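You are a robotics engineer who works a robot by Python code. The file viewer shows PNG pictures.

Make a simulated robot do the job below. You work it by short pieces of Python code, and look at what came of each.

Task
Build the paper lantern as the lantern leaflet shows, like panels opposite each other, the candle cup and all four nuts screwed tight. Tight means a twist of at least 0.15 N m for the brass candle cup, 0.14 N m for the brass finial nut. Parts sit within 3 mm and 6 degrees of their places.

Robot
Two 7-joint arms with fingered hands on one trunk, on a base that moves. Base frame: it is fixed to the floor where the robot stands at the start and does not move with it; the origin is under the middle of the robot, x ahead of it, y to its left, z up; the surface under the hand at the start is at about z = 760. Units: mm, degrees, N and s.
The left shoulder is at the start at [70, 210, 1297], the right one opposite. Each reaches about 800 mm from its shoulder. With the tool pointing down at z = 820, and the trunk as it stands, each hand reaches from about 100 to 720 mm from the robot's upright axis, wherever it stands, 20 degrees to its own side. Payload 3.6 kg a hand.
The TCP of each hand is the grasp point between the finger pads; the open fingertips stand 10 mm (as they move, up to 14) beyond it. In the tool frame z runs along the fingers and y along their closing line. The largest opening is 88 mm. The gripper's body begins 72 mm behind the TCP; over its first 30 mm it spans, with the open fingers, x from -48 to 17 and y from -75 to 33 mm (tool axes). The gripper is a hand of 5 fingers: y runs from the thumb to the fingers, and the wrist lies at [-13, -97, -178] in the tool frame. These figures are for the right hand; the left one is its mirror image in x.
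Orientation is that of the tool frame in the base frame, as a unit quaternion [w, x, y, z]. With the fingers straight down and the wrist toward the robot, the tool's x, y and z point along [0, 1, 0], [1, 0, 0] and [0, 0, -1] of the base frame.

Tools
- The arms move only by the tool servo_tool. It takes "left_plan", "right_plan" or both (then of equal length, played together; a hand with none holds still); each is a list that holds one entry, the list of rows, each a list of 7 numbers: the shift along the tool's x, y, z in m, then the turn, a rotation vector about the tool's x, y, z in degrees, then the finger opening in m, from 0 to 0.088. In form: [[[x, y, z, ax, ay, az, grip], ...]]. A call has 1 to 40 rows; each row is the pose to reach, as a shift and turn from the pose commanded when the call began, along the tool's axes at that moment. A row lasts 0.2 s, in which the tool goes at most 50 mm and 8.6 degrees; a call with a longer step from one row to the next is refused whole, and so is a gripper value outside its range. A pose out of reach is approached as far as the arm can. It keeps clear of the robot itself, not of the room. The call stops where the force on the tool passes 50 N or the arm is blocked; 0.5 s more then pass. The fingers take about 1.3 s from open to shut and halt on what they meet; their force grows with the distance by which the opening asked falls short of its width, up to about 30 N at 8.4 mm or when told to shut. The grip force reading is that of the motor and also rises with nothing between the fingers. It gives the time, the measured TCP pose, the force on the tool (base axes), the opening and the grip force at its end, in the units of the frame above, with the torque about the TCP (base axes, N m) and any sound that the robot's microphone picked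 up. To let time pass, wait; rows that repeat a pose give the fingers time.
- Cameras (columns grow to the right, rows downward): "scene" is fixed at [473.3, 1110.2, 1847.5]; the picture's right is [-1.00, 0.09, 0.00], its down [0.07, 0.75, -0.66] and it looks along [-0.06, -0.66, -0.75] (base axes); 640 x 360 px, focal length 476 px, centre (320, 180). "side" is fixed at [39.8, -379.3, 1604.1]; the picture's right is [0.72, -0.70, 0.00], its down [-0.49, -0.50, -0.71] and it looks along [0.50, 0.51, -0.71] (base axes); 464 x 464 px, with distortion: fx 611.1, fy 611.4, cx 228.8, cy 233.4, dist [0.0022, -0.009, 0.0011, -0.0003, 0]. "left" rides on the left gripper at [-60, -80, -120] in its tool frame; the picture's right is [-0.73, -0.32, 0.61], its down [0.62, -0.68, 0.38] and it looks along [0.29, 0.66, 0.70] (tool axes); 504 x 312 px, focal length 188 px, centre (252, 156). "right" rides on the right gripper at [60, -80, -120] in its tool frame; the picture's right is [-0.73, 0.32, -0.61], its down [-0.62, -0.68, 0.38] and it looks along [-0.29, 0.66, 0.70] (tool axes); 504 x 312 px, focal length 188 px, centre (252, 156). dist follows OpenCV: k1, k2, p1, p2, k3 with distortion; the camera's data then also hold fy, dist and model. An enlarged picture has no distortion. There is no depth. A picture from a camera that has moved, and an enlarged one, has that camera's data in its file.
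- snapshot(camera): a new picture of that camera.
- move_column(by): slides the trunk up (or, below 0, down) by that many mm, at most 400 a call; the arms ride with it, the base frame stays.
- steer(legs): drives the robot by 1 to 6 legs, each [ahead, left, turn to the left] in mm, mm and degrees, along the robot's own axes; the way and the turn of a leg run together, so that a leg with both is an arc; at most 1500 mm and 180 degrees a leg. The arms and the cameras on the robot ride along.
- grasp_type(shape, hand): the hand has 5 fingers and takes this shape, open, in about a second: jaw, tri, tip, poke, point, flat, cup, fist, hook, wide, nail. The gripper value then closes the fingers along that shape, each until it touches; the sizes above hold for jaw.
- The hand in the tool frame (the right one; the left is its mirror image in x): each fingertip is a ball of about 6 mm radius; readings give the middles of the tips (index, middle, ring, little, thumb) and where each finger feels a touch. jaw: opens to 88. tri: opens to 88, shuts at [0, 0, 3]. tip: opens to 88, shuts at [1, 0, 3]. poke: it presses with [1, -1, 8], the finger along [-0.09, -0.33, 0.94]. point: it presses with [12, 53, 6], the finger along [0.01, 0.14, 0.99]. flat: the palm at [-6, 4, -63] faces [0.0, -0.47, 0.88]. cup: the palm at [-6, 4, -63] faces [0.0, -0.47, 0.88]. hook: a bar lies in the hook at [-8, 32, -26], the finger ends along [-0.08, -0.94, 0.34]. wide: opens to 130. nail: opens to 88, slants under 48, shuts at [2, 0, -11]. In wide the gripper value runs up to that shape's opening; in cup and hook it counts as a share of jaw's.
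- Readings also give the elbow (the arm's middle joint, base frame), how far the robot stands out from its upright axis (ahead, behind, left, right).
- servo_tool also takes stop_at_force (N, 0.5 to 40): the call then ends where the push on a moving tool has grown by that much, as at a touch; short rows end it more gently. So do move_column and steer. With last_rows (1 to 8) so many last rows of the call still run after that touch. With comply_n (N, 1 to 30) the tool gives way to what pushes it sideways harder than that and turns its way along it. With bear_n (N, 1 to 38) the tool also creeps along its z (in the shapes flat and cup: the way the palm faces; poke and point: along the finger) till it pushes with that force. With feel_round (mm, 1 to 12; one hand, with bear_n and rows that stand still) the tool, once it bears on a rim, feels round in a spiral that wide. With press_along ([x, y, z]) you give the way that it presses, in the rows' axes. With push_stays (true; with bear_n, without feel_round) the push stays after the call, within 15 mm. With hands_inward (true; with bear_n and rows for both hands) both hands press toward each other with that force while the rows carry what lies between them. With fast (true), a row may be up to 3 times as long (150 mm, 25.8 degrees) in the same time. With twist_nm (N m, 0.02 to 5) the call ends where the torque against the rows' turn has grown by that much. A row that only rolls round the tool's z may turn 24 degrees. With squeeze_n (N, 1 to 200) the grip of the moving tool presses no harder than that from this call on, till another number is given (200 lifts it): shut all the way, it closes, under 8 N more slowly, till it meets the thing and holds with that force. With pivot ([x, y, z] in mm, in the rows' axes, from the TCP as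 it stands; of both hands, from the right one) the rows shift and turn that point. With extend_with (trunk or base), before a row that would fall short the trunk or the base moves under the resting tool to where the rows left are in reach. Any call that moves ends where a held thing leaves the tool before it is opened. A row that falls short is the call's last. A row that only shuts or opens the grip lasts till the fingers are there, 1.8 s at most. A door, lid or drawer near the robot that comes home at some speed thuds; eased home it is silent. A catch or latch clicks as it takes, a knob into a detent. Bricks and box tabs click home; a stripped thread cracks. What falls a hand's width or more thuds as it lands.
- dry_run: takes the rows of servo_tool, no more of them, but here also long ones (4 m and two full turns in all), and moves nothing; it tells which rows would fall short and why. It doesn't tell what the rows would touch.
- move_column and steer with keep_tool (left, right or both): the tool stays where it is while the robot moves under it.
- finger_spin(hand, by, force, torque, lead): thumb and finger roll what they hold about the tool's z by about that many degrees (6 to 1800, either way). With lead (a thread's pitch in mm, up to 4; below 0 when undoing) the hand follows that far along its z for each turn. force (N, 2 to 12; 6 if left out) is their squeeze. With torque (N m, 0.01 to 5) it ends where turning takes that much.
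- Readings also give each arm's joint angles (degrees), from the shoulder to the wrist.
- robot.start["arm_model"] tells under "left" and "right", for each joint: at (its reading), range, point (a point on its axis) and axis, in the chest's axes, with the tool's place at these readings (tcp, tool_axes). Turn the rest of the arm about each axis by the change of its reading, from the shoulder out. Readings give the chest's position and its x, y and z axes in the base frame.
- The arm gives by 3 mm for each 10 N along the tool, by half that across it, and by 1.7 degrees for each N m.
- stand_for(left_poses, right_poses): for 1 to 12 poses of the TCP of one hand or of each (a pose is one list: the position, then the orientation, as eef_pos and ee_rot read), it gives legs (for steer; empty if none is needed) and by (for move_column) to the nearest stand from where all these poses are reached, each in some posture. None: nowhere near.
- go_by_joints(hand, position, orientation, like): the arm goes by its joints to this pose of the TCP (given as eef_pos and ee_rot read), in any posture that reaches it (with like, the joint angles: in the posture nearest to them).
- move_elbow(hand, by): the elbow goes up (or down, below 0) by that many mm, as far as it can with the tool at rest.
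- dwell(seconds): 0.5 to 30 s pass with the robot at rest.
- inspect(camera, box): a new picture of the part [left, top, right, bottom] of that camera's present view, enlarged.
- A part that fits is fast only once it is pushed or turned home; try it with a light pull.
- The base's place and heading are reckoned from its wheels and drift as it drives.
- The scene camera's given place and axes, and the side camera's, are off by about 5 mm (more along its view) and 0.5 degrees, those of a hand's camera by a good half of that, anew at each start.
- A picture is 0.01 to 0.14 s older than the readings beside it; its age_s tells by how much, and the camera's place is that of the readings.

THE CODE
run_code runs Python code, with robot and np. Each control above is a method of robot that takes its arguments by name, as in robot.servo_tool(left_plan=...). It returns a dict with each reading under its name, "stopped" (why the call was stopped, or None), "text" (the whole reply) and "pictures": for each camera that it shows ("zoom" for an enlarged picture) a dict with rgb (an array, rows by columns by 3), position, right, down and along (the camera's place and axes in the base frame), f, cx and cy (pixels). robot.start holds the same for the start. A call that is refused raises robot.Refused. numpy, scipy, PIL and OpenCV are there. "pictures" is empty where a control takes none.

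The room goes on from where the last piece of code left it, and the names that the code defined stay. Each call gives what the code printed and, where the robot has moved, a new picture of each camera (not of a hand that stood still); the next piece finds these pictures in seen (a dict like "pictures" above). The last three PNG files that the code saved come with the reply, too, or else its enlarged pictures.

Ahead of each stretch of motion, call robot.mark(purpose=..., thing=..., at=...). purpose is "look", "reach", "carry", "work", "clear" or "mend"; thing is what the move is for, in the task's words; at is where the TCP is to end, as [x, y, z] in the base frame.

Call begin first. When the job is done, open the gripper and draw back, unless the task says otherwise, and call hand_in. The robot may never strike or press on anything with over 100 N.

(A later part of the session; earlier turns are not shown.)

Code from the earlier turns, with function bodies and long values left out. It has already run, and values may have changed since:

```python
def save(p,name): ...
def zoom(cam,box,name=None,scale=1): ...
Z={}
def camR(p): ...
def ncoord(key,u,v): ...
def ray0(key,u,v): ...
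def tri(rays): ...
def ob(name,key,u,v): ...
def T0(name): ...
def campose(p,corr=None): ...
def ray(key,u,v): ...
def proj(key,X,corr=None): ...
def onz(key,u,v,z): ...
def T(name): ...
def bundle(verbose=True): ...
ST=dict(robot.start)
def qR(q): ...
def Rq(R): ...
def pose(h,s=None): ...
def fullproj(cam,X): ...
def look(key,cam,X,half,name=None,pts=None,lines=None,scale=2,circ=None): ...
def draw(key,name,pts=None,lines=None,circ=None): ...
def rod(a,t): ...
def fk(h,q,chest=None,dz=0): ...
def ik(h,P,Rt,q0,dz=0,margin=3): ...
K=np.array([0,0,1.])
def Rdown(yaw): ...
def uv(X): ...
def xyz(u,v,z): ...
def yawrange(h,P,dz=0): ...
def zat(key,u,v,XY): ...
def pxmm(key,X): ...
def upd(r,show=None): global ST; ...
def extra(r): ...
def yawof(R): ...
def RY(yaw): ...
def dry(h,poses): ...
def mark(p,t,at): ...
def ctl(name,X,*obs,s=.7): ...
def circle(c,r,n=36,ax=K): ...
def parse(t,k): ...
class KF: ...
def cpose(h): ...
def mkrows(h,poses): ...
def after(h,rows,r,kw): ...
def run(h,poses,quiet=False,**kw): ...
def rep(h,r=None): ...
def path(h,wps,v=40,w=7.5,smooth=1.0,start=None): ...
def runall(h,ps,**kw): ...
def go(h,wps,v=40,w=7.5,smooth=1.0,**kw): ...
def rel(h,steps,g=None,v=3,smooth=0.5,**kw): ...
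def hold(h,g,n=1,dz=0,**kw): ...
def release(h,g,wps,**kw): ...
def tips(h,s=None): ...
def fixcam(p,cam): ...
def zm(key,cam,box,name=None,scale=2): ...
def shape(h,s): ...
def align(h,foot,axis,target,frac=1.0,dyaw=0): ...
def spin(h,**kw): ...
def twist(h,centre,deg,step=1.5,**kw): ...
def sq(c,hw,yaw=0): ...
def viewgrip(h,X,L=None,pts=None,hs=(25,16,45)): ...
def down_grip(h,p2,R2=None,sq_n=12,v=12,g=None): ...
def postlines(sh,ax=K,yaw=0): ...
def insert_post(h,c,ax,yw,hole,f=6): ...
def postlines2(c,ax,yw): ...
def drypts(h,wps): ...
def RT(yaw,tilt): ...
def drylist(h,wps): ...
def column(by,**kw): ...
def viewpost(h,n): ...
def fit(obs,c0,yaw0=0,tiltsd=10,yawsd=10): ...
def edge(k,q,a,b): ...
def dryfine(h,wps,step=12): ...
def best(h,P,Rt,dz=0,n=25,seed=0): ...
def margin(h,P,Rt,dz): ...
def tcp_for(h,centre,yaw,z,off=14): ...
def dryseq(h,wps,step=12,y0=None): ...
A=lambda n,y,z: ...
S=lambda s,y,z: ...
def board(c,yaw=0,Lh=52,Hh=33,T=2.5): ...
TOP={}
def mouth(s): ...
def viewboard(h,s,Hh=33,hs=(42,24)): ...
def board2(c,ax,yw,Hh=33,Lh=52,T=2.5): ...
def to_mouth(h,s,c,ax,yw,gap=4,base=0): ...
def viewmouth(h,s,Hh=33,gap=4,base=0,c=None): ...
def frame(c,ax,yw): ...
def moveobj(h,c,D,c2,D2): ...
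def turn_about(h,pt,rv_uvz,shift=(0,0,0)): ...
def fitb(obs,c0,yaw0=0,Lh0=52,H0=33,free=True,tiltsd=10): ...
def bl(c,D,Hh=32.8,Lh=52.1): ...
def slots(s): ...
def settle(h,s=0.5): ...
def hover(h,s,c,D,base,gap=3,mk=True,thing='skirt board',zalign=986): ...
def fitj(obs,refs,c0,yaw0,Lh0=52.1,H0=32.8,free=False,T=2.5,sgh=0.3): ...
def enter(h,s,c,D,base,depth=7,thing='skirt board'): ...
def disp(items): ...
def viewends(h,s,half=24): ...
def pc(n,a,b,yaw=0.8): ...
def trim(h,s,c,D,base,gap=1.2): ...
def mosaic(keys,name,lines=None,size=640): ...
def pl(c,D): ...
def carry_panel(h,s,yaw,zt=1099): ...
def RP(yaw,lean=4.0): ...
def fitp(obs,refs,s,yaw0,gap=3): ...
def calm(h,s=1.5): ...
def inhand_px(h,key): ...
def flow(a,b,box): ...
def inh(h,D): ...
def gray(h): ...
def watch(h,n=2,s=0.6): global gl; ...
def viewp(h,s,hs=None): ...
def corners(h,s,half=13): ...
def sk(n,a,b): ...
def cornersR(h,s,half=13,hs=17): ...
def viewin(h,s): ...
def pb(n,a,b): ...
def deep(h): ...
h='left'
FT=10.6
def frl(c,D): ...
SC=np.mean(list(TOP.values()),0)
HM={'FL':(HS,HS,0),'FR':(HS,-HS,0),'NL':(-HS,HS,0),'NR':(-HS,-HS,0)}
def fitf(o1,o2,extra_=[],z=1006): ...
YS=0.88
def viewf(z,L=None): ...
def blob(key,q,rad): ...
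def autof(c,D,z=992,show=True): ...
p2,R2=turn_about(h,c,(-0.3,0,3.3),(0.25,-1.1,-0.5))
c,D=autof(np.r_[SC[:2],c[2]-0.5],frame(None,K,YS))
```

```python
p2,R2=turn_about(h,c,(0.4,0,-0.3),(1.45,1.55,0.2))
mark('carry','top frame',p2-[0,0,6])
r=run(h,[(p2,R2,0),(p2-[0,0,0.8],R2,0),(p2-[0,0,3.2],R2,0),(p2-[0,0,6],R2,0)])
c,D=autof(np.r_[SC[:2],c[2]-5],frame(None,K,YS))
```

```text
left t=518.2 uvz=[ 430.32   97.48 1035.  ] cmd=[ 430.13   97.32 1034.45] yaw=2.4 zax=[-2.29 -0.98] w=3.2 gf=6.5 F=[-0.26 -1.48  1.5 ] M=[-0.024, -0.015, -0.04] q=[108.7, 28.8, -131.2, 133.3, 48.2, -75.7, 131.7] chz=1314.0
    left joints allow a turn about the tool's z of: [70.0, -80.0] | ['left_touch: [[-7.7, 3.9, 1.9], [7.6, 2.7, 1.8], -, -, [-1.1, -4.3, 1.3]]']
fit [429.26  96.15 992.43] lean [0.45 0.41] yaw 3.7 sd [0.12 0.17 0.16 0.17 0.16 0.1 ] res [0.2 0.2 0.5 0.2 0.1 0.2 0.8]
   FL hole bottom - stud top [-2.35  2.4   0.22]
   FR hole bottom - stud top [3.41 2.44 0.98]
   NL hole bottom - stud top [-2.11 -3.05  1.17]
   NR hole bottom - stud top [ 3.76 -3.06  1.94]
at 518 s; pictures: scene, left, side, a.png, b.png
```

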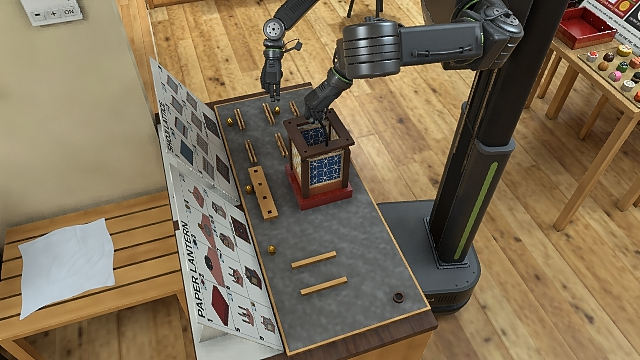

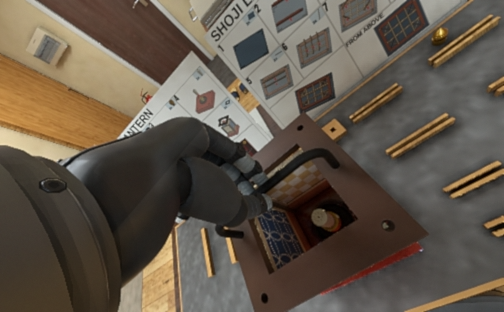

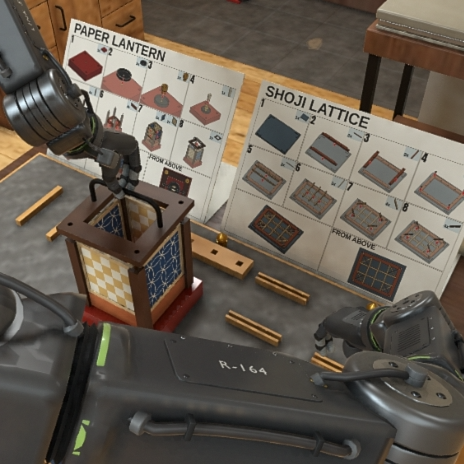

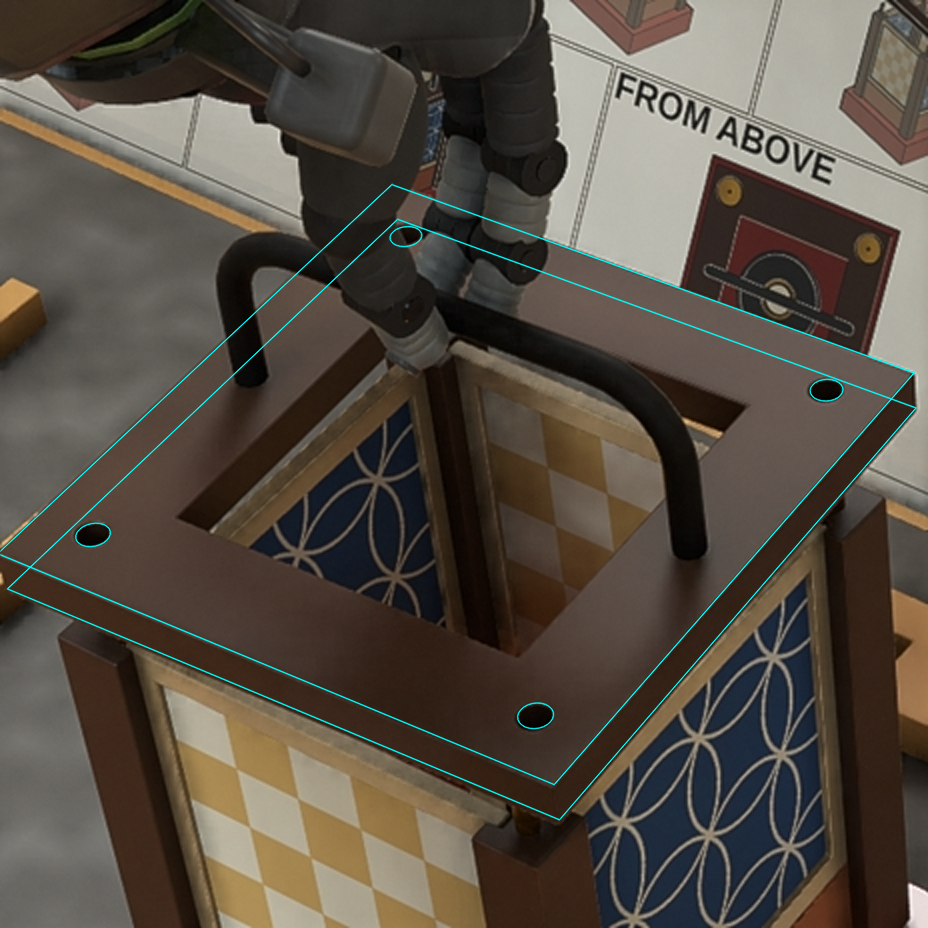

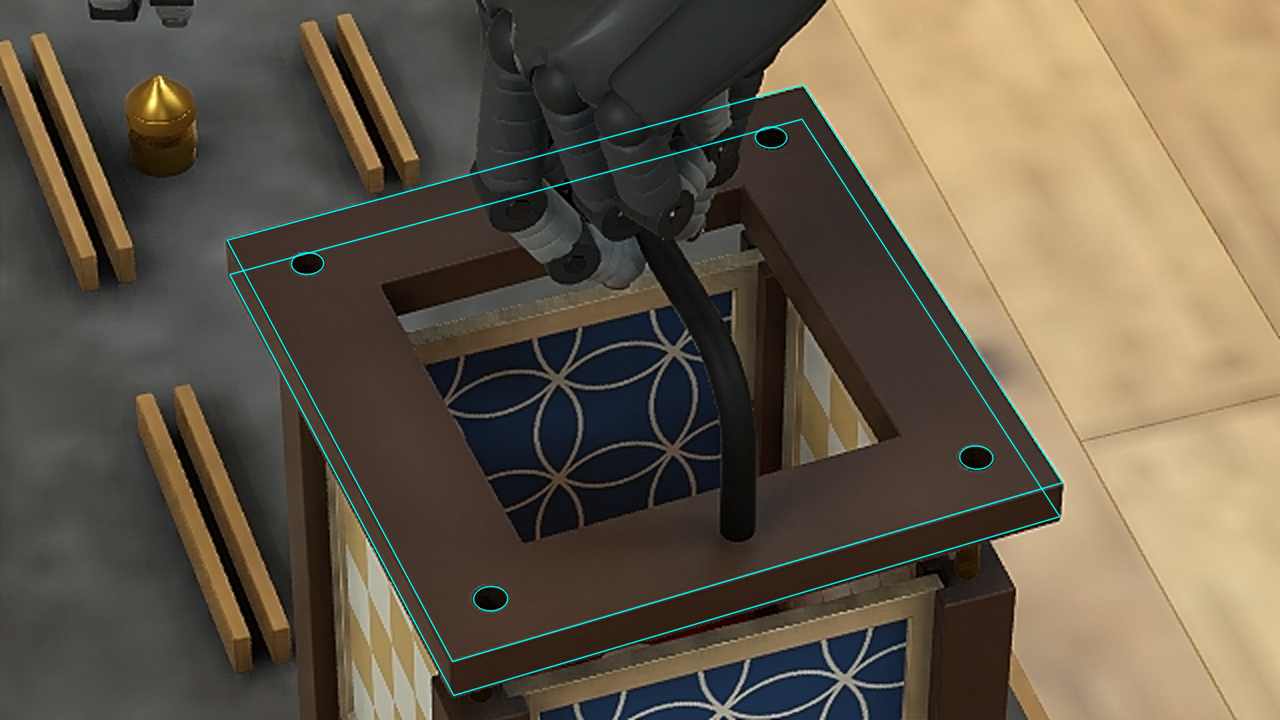

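```python
p,R=cpose(h)
p2,R2=turn_about(h,c,(0,0,-2.2),(-0.6,0.2,6.0))
mark('mend','top frame',p2)
r=go(h,[(p+[0,0,5],R,0,2.5),(p2,R2,0,1.5)],w=1.0,smooth=0.5)
c,D=autof(c+[0,0,2],frame(None,K,1.5))
```

```text
left t=519.7 uvz=[ 430.37   97.67 1040.3 ] cmd=[ 429.69   97.51 1040.43] yaw=0.3 zax=[-2.33 -0.87] w=3.1 gf=6.0 F=[ 0.24 -0.27 -1.6 ] M=[0.015, 0.017, 0.05] q=[110.5, 29.3, -131.8, 134.1, 48.5, -74.1, 130.0] chz=1313.8
    left joints allow a turn about the tool's z of: [60.0, -80.0] | ['left_touch: [[-7.6, 4.0, 1.9], [8.3, 4.1, 1.5], -, -, [-0.4, -4.3, 1.0]]']
fit [429.76  97.24 997.15] lean [0.19 0.  ] yaw 0.2 sd [0.12 0.17 0.16 0.16 0.16 0.1 ] res [0.1 0.1 0.2 0.1 0.1 0.1 0.1]
   FL hole bottom - stud top [1.8  0.21 5.6 ]
   FR hole bottom - stud top [0.59 0.01 5.61]
   NL hole bottom - stud top [1.81 1.73 5.99]
   NR hole bottom - stud top [0.69 1.48 5.99]
at 520 s; pictures: scene, left, side, a.png, b.png
```

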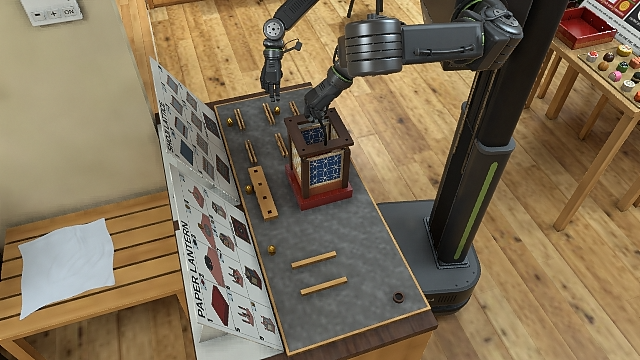

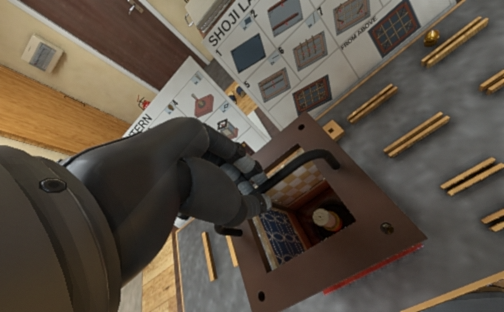

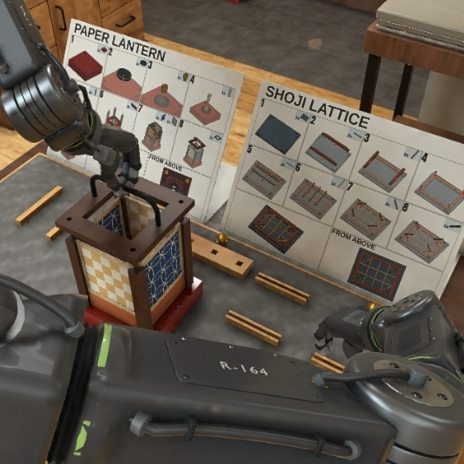

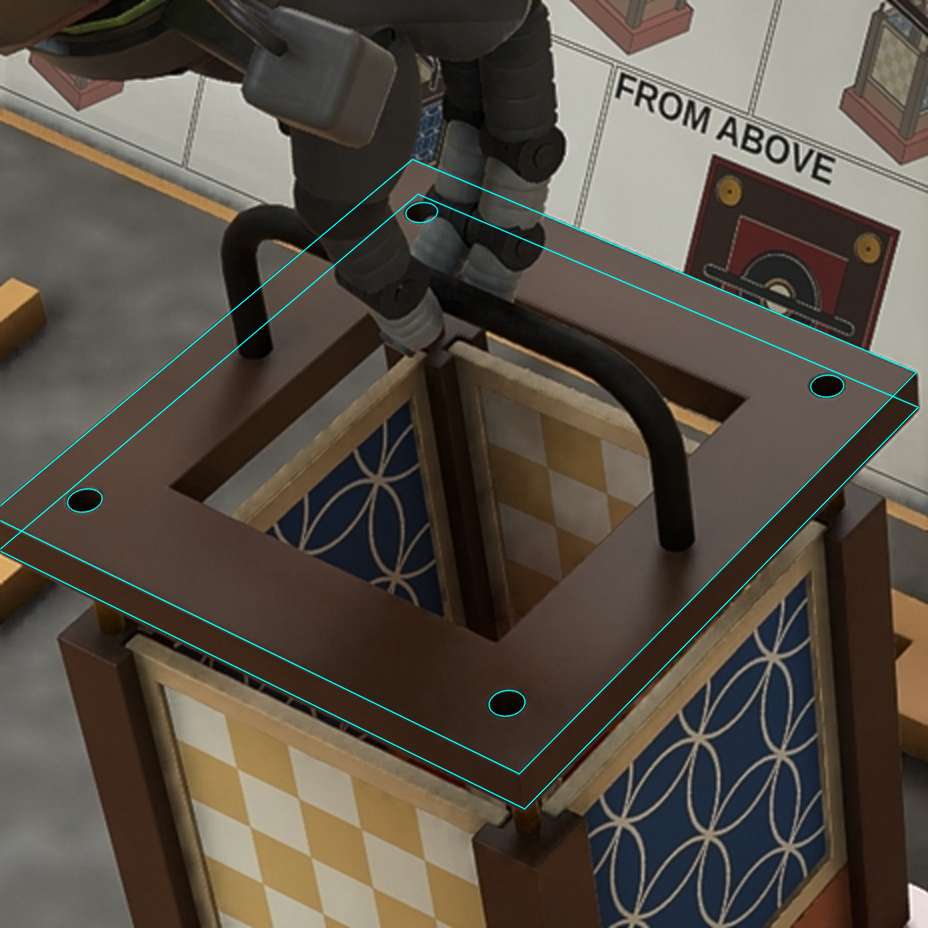

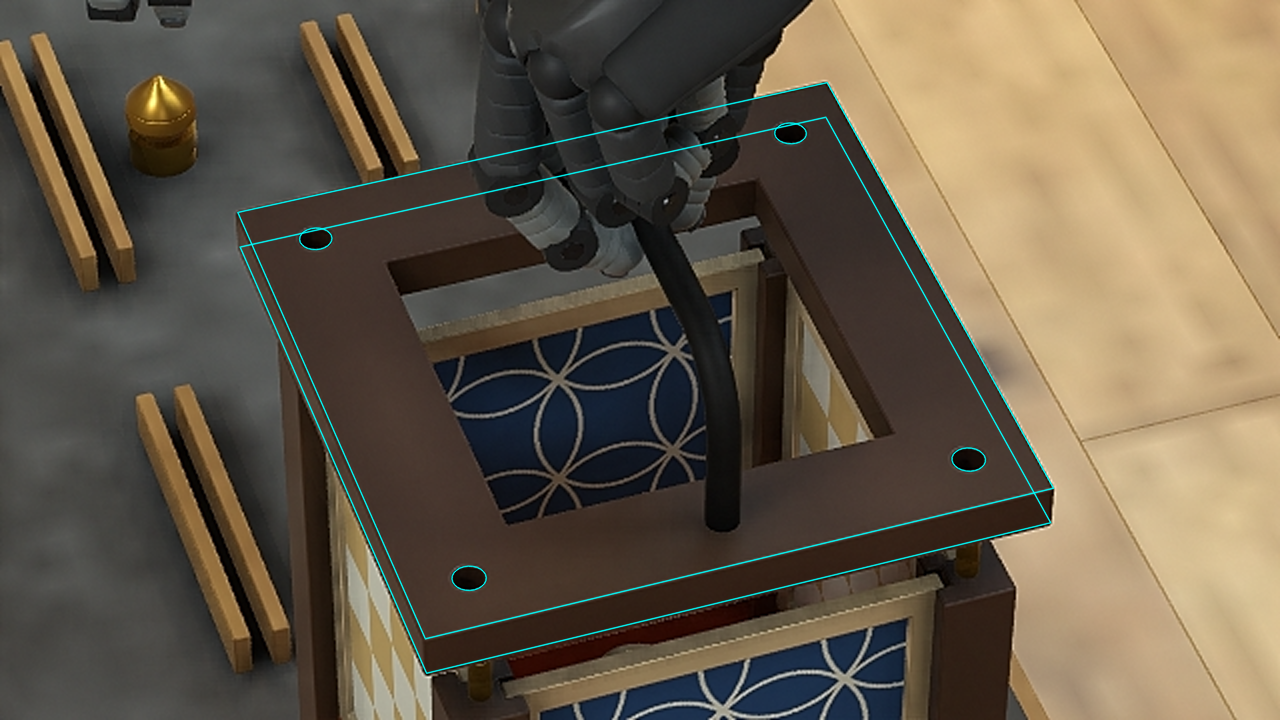

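```python
def errs(c,D): return np.array([uv(c+D@(np.array(HM[n])+[0,0,-FT])-TOP[n]) for n in HM])
p2,R2=turn_about(h,c,(0,0,0.7),(-1.25,-0.85,-3.2))
mark('carry','top frame',p2)
r=go(h,[(p2,R2,0,1.5)],w=1.0,smooth=0.5)
c,D=autof(np.r_[SC[:2],c[2]-3.2],frame(None,K,YS))
E=errs(c,D)
if np.linalg.norm(E[:,:2],axis=1).max()<1.2:
    p,R=cpose(h); d=-xyz(*E[:,:2].mean(0),0)*0.7
    r=run(h,[(p+d-[0,0,1.5],R,0),(p+d-[0,0,4],R,0),(p+d-[0,0,6.5],R,0)])
    c,D=autof(c-[0,0,5],D)
```

```text
left t=520.8 uvz=[ 428.09   97.62 1036.3 ] cmd=[ 428.39   96.78 1037.1 ] yaw=1.0 zax=[-2.29 -0.88] w=3.5 gf=6.2 F=[ 0.15  0.17 -1.5 ] M=[0.002, 0.01, 0.03] q=[109.6, 28.8, -131.9, 134.1, 47.5, -75.0, 131.3] chz=1313.8
    left joints allow a turn about the tool's z of: [70.0, -80.0] | ['left_touch: [[-6.9, 2.6, 1.3], [8.3, 3.3, 2.4], -, -, [0.7, -3.8, 0.6]]']
fit [429.15  96.88 993.35] lean [-0.32  0.02] yaw 0.5 sd [0.12 0.17 0.16 0.16 0.16 0.1 ] res [0.1 0.1 0.2 0.  0.2 0.1 0.2]
   FL hole bottom - stud top [1.   0.12 2.31]
   FR hole bottom - stud top [ 0.35 -0.07  2.36]
   NL hole bottom - stud top [1.01 1.07 1.66]
   NR hole bottom - stud top [0.46 0.83 1.71]
at 521 s; pictures: scene, left, side, a.png, b.png
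```

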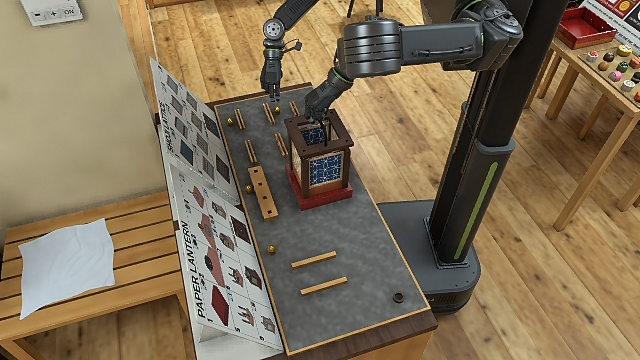

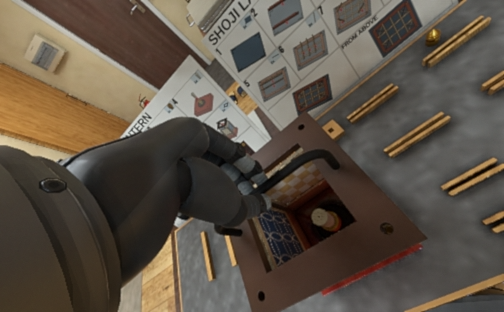

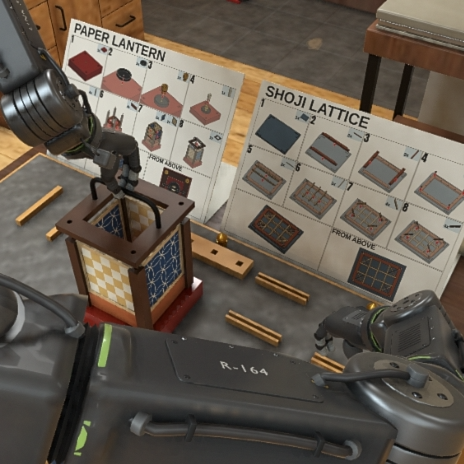

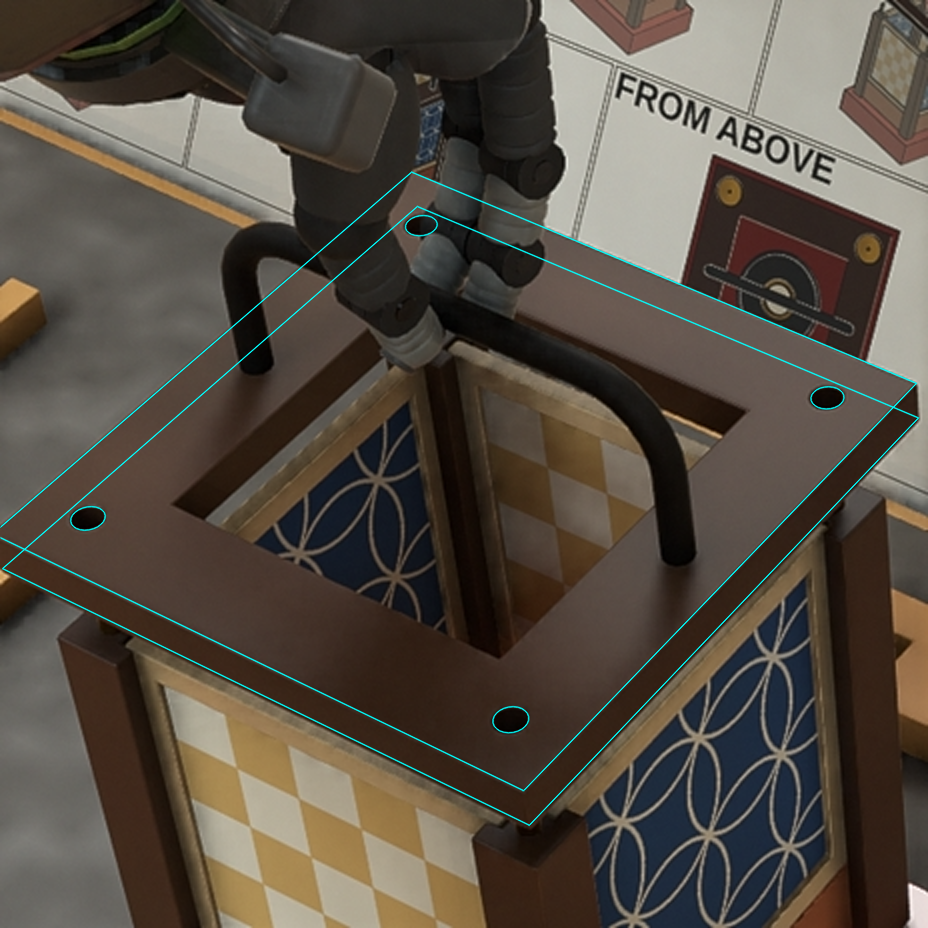

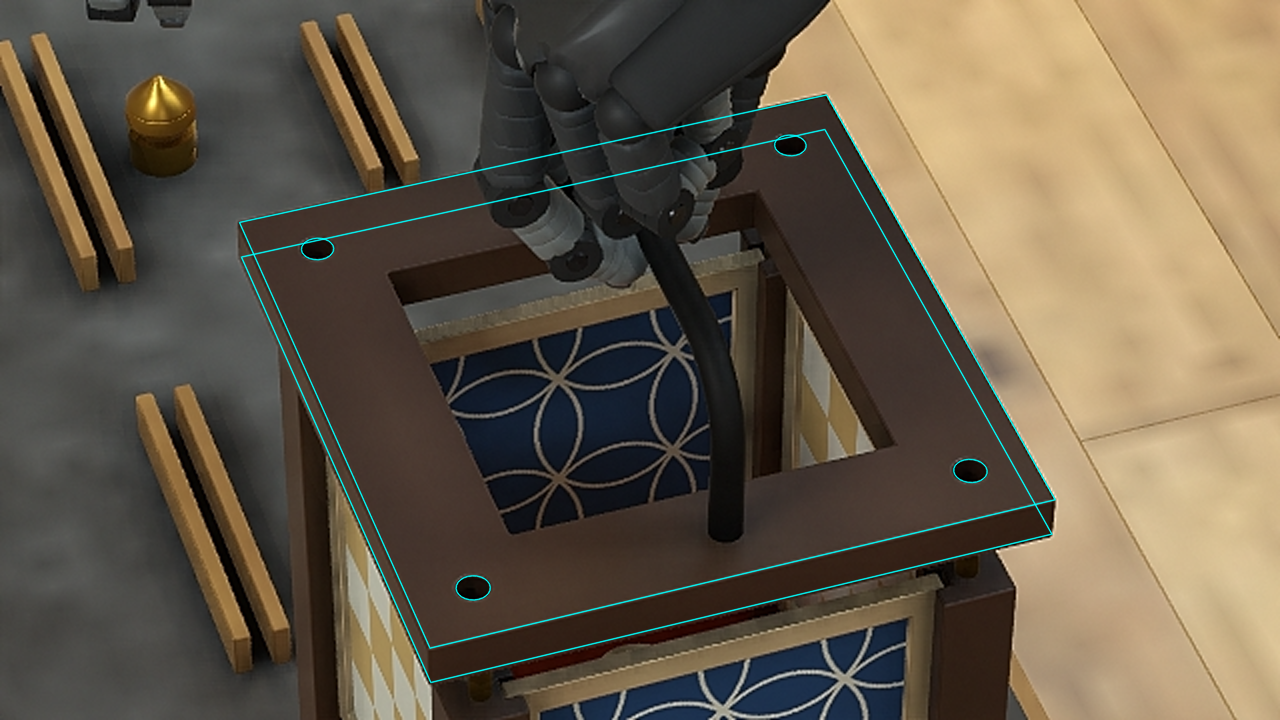

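```python
p2,R2=turn_about(h,c,(0,0,0.35),(-0.7,-0.5,0))
mark('carry','top frame',p2-[0,0,6])
r=run(h,[(p2-[0,0,0.4],R2,0),(p2-[0,0,3],R2,0),(p2-[0,0,6],R2,0)])
c,D=autof(c-[0,0,4],D)
```

```text
left t=521.7 uvz=[ 429.13   96.85 1031.5 ] cmd=[ 427.85   96.34 1031.15] yaw=1.3 zax=[-2.26 -0.88] w=4.0 gf=5.5 F=[ 0.24  0.15 -1.9 ] M=[0.019, -0.005, 0.02] q=[108.7, 28.5, -132.0, 133.8, 46.7, -75.2, 131.8] chz=1313.8
    left joints allow a turn about the tool's z of: [70.0, -80.0] | ['left_touch: [[-7.2, 3.2, -0.9], [7.2, 4.3, -0.9], -, -, [1.2, -0.9, -1.7]]']
fit [429.94  97.61 983.82] lean [3.37 3.26] yaw 0.5 sd [0.12 0.17 0.17 0.17 0.17 0.1 ] res [0.6 2.5 1.9 5.6 3.6 3.6 2.1]
   FL hole bottom - stud top [  0.87   0.11 -14.17]
   FR hole bottom - stud top [ 0.5   0.1  -7.66]
   NL hole bottom - stud top [ 1.08  1.17 -7.32]
   NR hole bottom - stud top [ 0.81  1.11 -0.81]
at 522 s; pictures: scene, left, side, a.png, b.png
```

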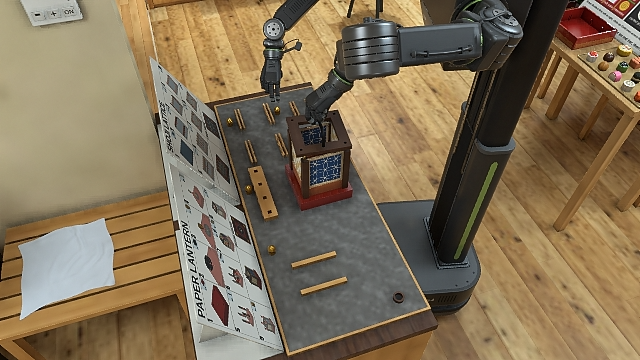

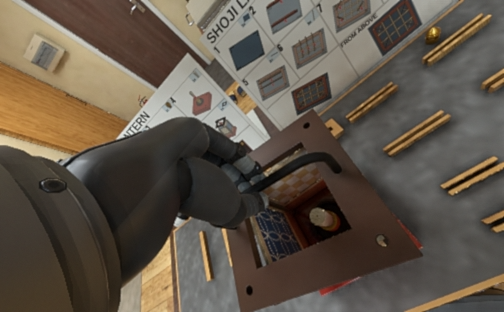

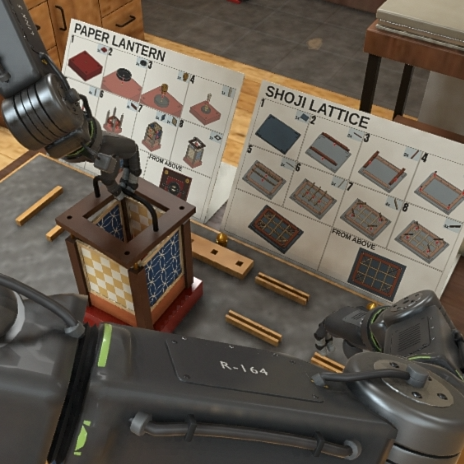

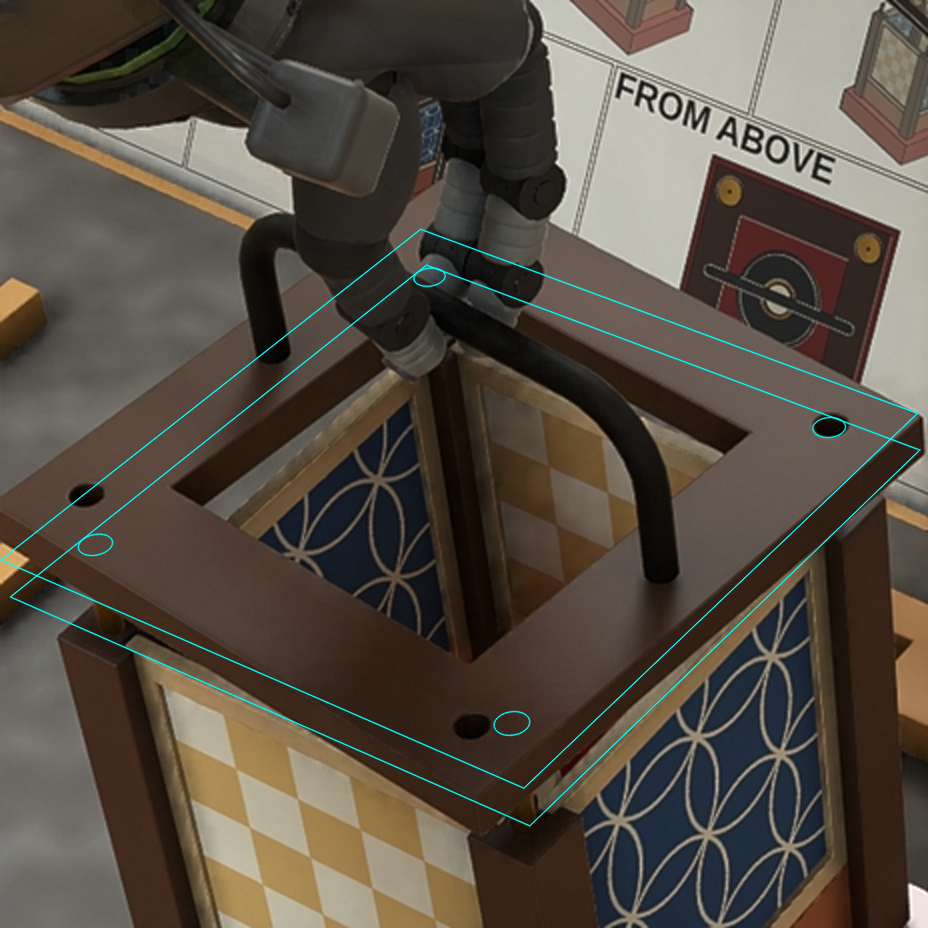

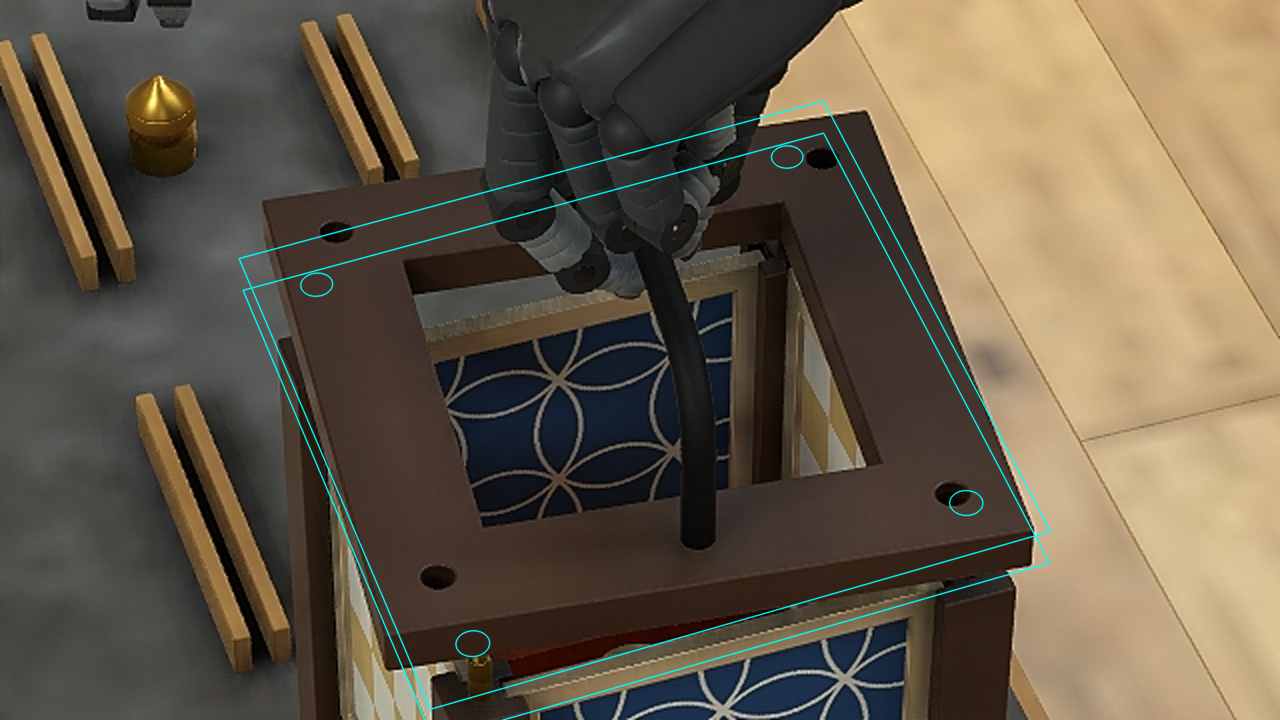

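```python
c,D=fitf({'FR':(831,424),'NL':(86,495),'NR':(471,726)},{'FR':(337,232),'NR':(822,158),'FL':(438,577),'NL':(952,494)},z=994)
calm(h,0.6)
c,D=autof(c,D,show=False)
look('f1','side',cpose(h)[0],14,'a.png'); look('f3',h,cpose(h)[0],30,'b.png'); rep(h); print(ST['left_fingertips'])
```

```text
fit [429.19  97.02 992.83] lean [-0.12 -0.02] yaw -5.3 sd [0.12 0.17 0.16 0.16 0.17 0.1 ] res [0.3 0.5 0.1 0.3 0.1 0.5 0.4]
   FL hole bottom - stud top [ 6.61 -5.82  1.63]
   FR hole bottom - stud top [-5.73 -5.52  1.56]
   NL hole bottom - stud top [7.1  6.82 1.39]
   NR hole bottom - stud top [-5.13  7.06  1.33]
  calm [-7.1, 6.6, 2.5] [8.2, 5.2, 2.8] [-0.2, -4.6, 0.3]
fit [429.35  97.38 993.69] lean [ 0.17 -1.1 ] yaw -5.4 sd [0.12 0.17 0.16 0.16 0.16 0.1 ] res [0.1 0.1 0.2 0.1 0.1 0.1 0.1]
   FL hole bottom - stud top [ 6.82 -5.39  3.16]
   FR hole bottom - stud top [-5.75 -5.05  0.98]
   NL hole bottom - stud top [7.34 7.48 3.71]
   NR hole bottom - stud top [-5.13  7.76  1.53]
left t=522.5 uvz=[ 428.91   96.8  1031.4 ] cmd=[ 427.96   96.39 1031.17] yaw=1.2 zax=[-2.24 -0.87] w=3.5 gf=5.9 F=[-0.1  -0.39 -0.6 ] M=[0.005, 0.019, -0.01] q=[108.7, 28.5, -132.0, 133.8, 46.7, -75.2, 131.8] chz=1313.8
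[[-7.1, 6.6, 2.5], [8.2, 5.2, 2.8], [20.5, -2.6, -54.9], [30.7, -4.1, -59.6], [-0.2, -4.6, 0.3]]
at 522 s; pictures: scene, side, a.png, b.png
```

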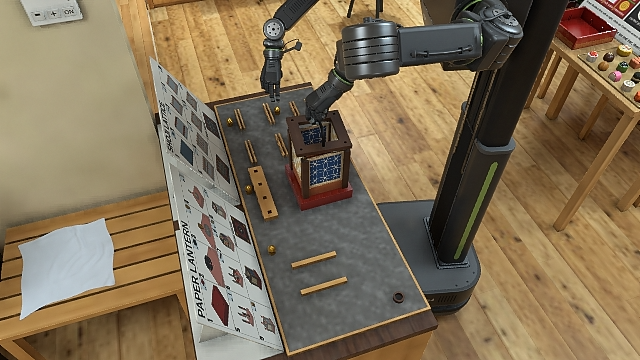

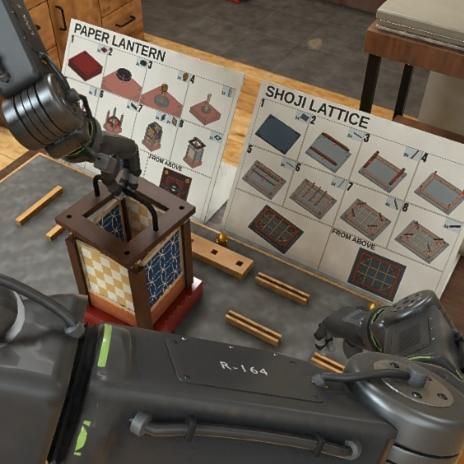

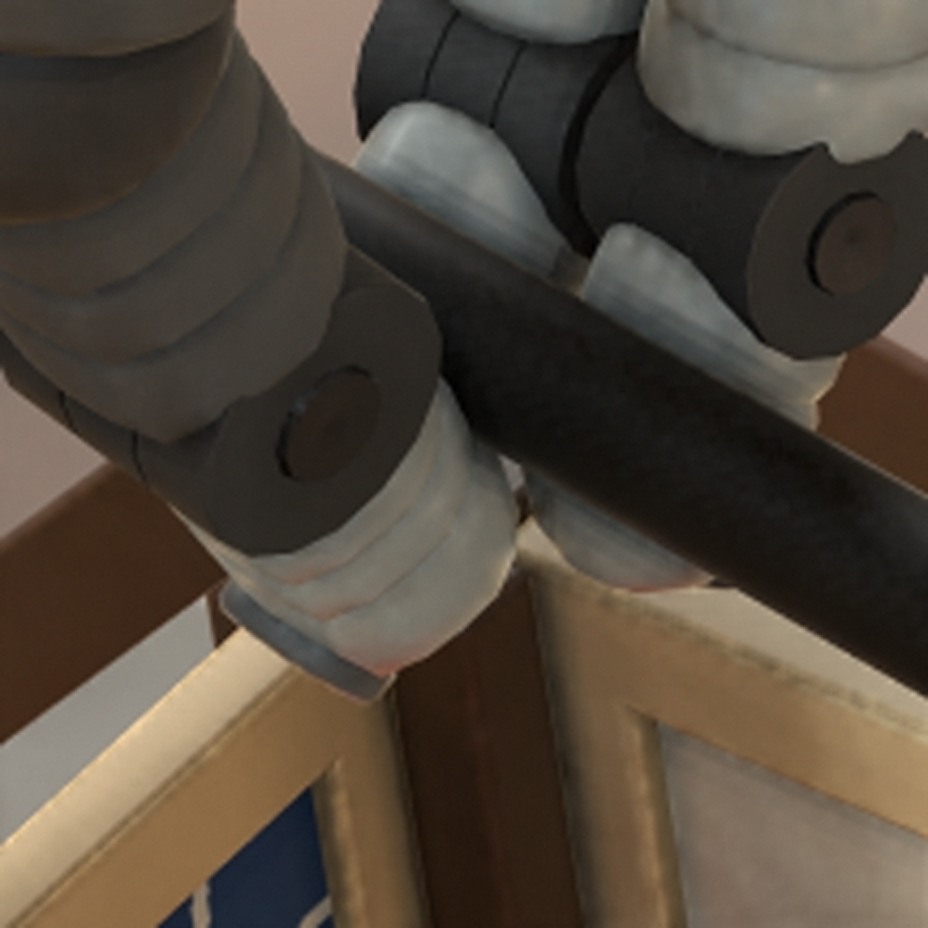

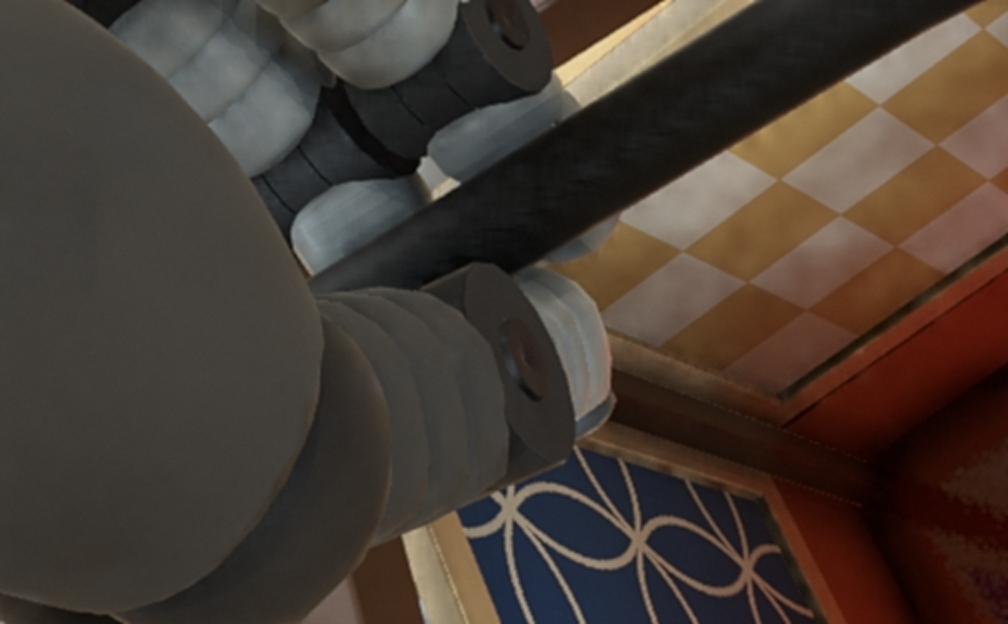

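```python
p,R=cpose(h)
p2,R2=turn_about(h,c,(0,0,6.0),(-0.8,-0.9,2.5))
mark('mend','top frame',p2)
r=go(h,[(p+[0,0,3],R,0,3),(p2,R2,0,1.5)],w=1.5,smooth=0.6)
c,D=autof(np.r_[SC[:2],c[2]+2],frame(None,K,YS))
print(ST['left_fingertips'])
```

```text
left t=524.1 uvz=[ 426.25   95.19 1033.9 ] cmd=[ 427.17   95.34 1033.69] yaw=7.2 zax=[-2.14 -1.08] w=1.6 gf=6.2 F=[ 0.05 -0.22 -1.3 ] M=[0.022, 0.005, -0.01] q=[110.6, 24.5, -133.1, 132.7, 51.6, -75.8, 138.5] chz=1314.4
    left joints allow a turn about the tool's z of: [70.0, -70.0] | ['left_touch: [[-7.8, 2.8, -2.2], [8.2, 4.5, -1.6], -, -, [0.5, -2.1, -3.8]]']
fit [427.36  97.28 995.35] lean [ 0.26 -2.6 ] yaw -1.7 sd [0.12 0.17 0.16 0.16 0.16 0.1 ] res [0.1 0.1 0.2 0.1 0.1 0.1 0.1]
   FL hole bottom - stud top [ 1.3  -1.27  6.28]
   FR hole bottom - stud top [-3.77 -1.3   1.06]
   NL hole bottom - stud top [1.35 4.07 6.97]
   NR hole bottom - stud top [-3.62  3.99  1.74]
[[-6.9, 5.2, 3.2], [7.9, 5.4, 2.0], [20.5, -2.6, -54.9], [30.7, -4.1, -59.6], [0.3, -5.0, 1.9]]
at 524 s; pictures: scene, left, side, a.png, b.png
```

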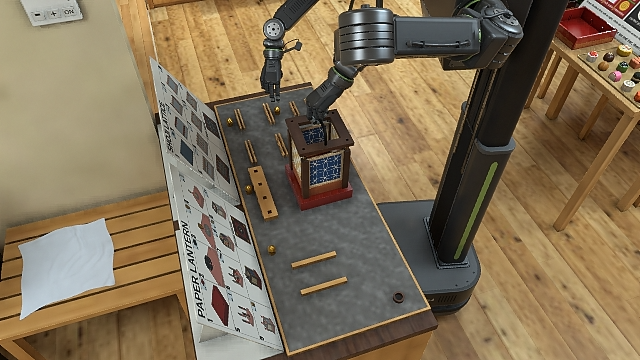

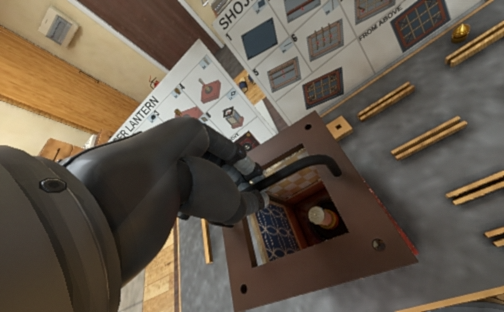

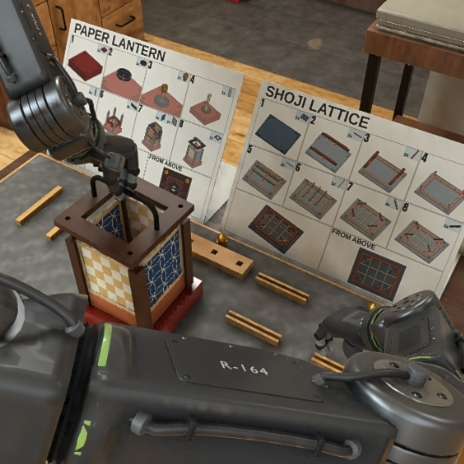

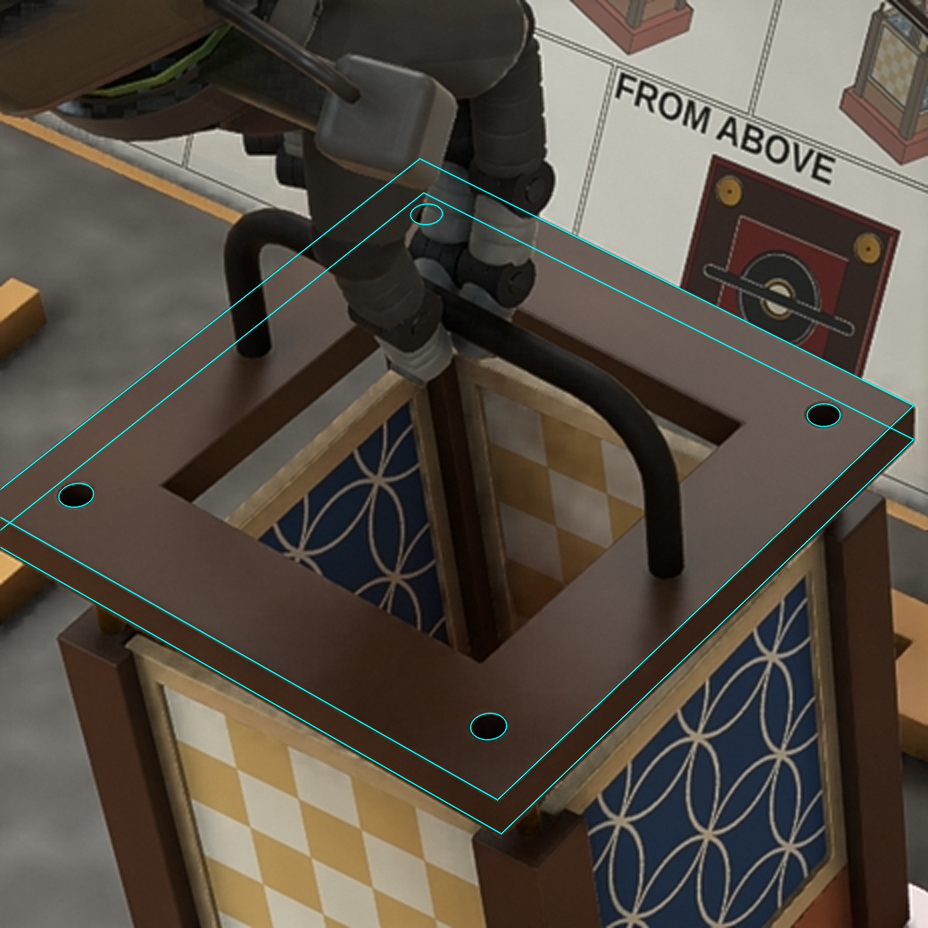

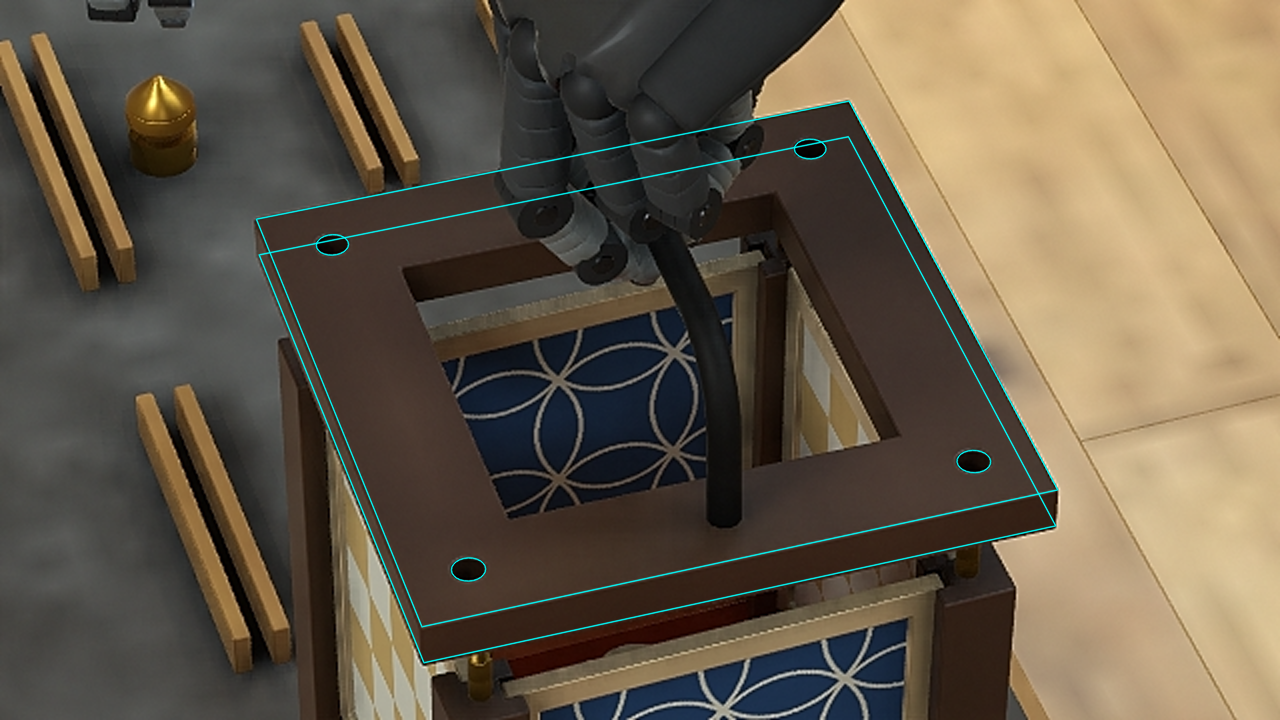

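```python
p,R=cpose(h)
p2,R2=turn_about(h,c,(-1.5,0,2.4),(1.2,-1.3,3.0))
mark('mend','top frame',p2)
r=go(h,[(p+[0,0,3.5],R,0,3),(p2,R2,0,1.5)],w=1.2,smooth=0.6)
calm(h,0.5)
c,D=autof(np.r_[SC[:2],c[2]+3],frame(None,K,YS))
print(ST['left_fingertips'])
```

```text
left t=525.6 uvz=[ 428.82   94.76 1037.1 ] cmd=[ 428.47   95.01 1036.77] yaw=9.6 zax=[-2.06 -2.65] w=0.7 gf=5.6 F=[ 1.16 -0.29 -1.3 ] M=[0.0, 0.0, 0.0] q=[110.4, 25.4, -132.2, 132.7, 52.1, -76.4, 140.4] chz=1314.4
    left joints allow a turn about the tool's z of: [80.0, -70.0] | ['left_touch: [[-6.3, 3.0, -2.7], [6.4, 4.0, -1.6], -, -, [0.1, -2.1, -3.0]]']
  calm [-6.9, 5.2, 3.2] [7.3, 3.5, 2.7] [0.3, -5.0, 1.9]
fit [429.37  95.98 999.79] lean [ 1.21 -1.53] yaw -1.7 sd [0.12 0.17 0.16 0.16 0.16 0.1 ] res [0.1 0.1 0.2 0.1 0.  0.1 0.1]
   FL hole bottom - stud top [ 3.09 -2.68  8.69]
   FR hole bottom - stud top [-1.92 -2.79  5.67]
   NL hole bottom - stud top [ 3.17  2.57 11.22]
   NR hole bottom - stud top [-1.75  2.41  8.2 ]
[[-6.9, 5.2, 3.2], [7.3, 3.5, 2.7], [20.5, -2.6, -54.9], [30.7, -4.1, -59.6], [0.3, -5.0, 1.9]]
at 526 s; pictures: scene, left, side, a.png, b.png
```

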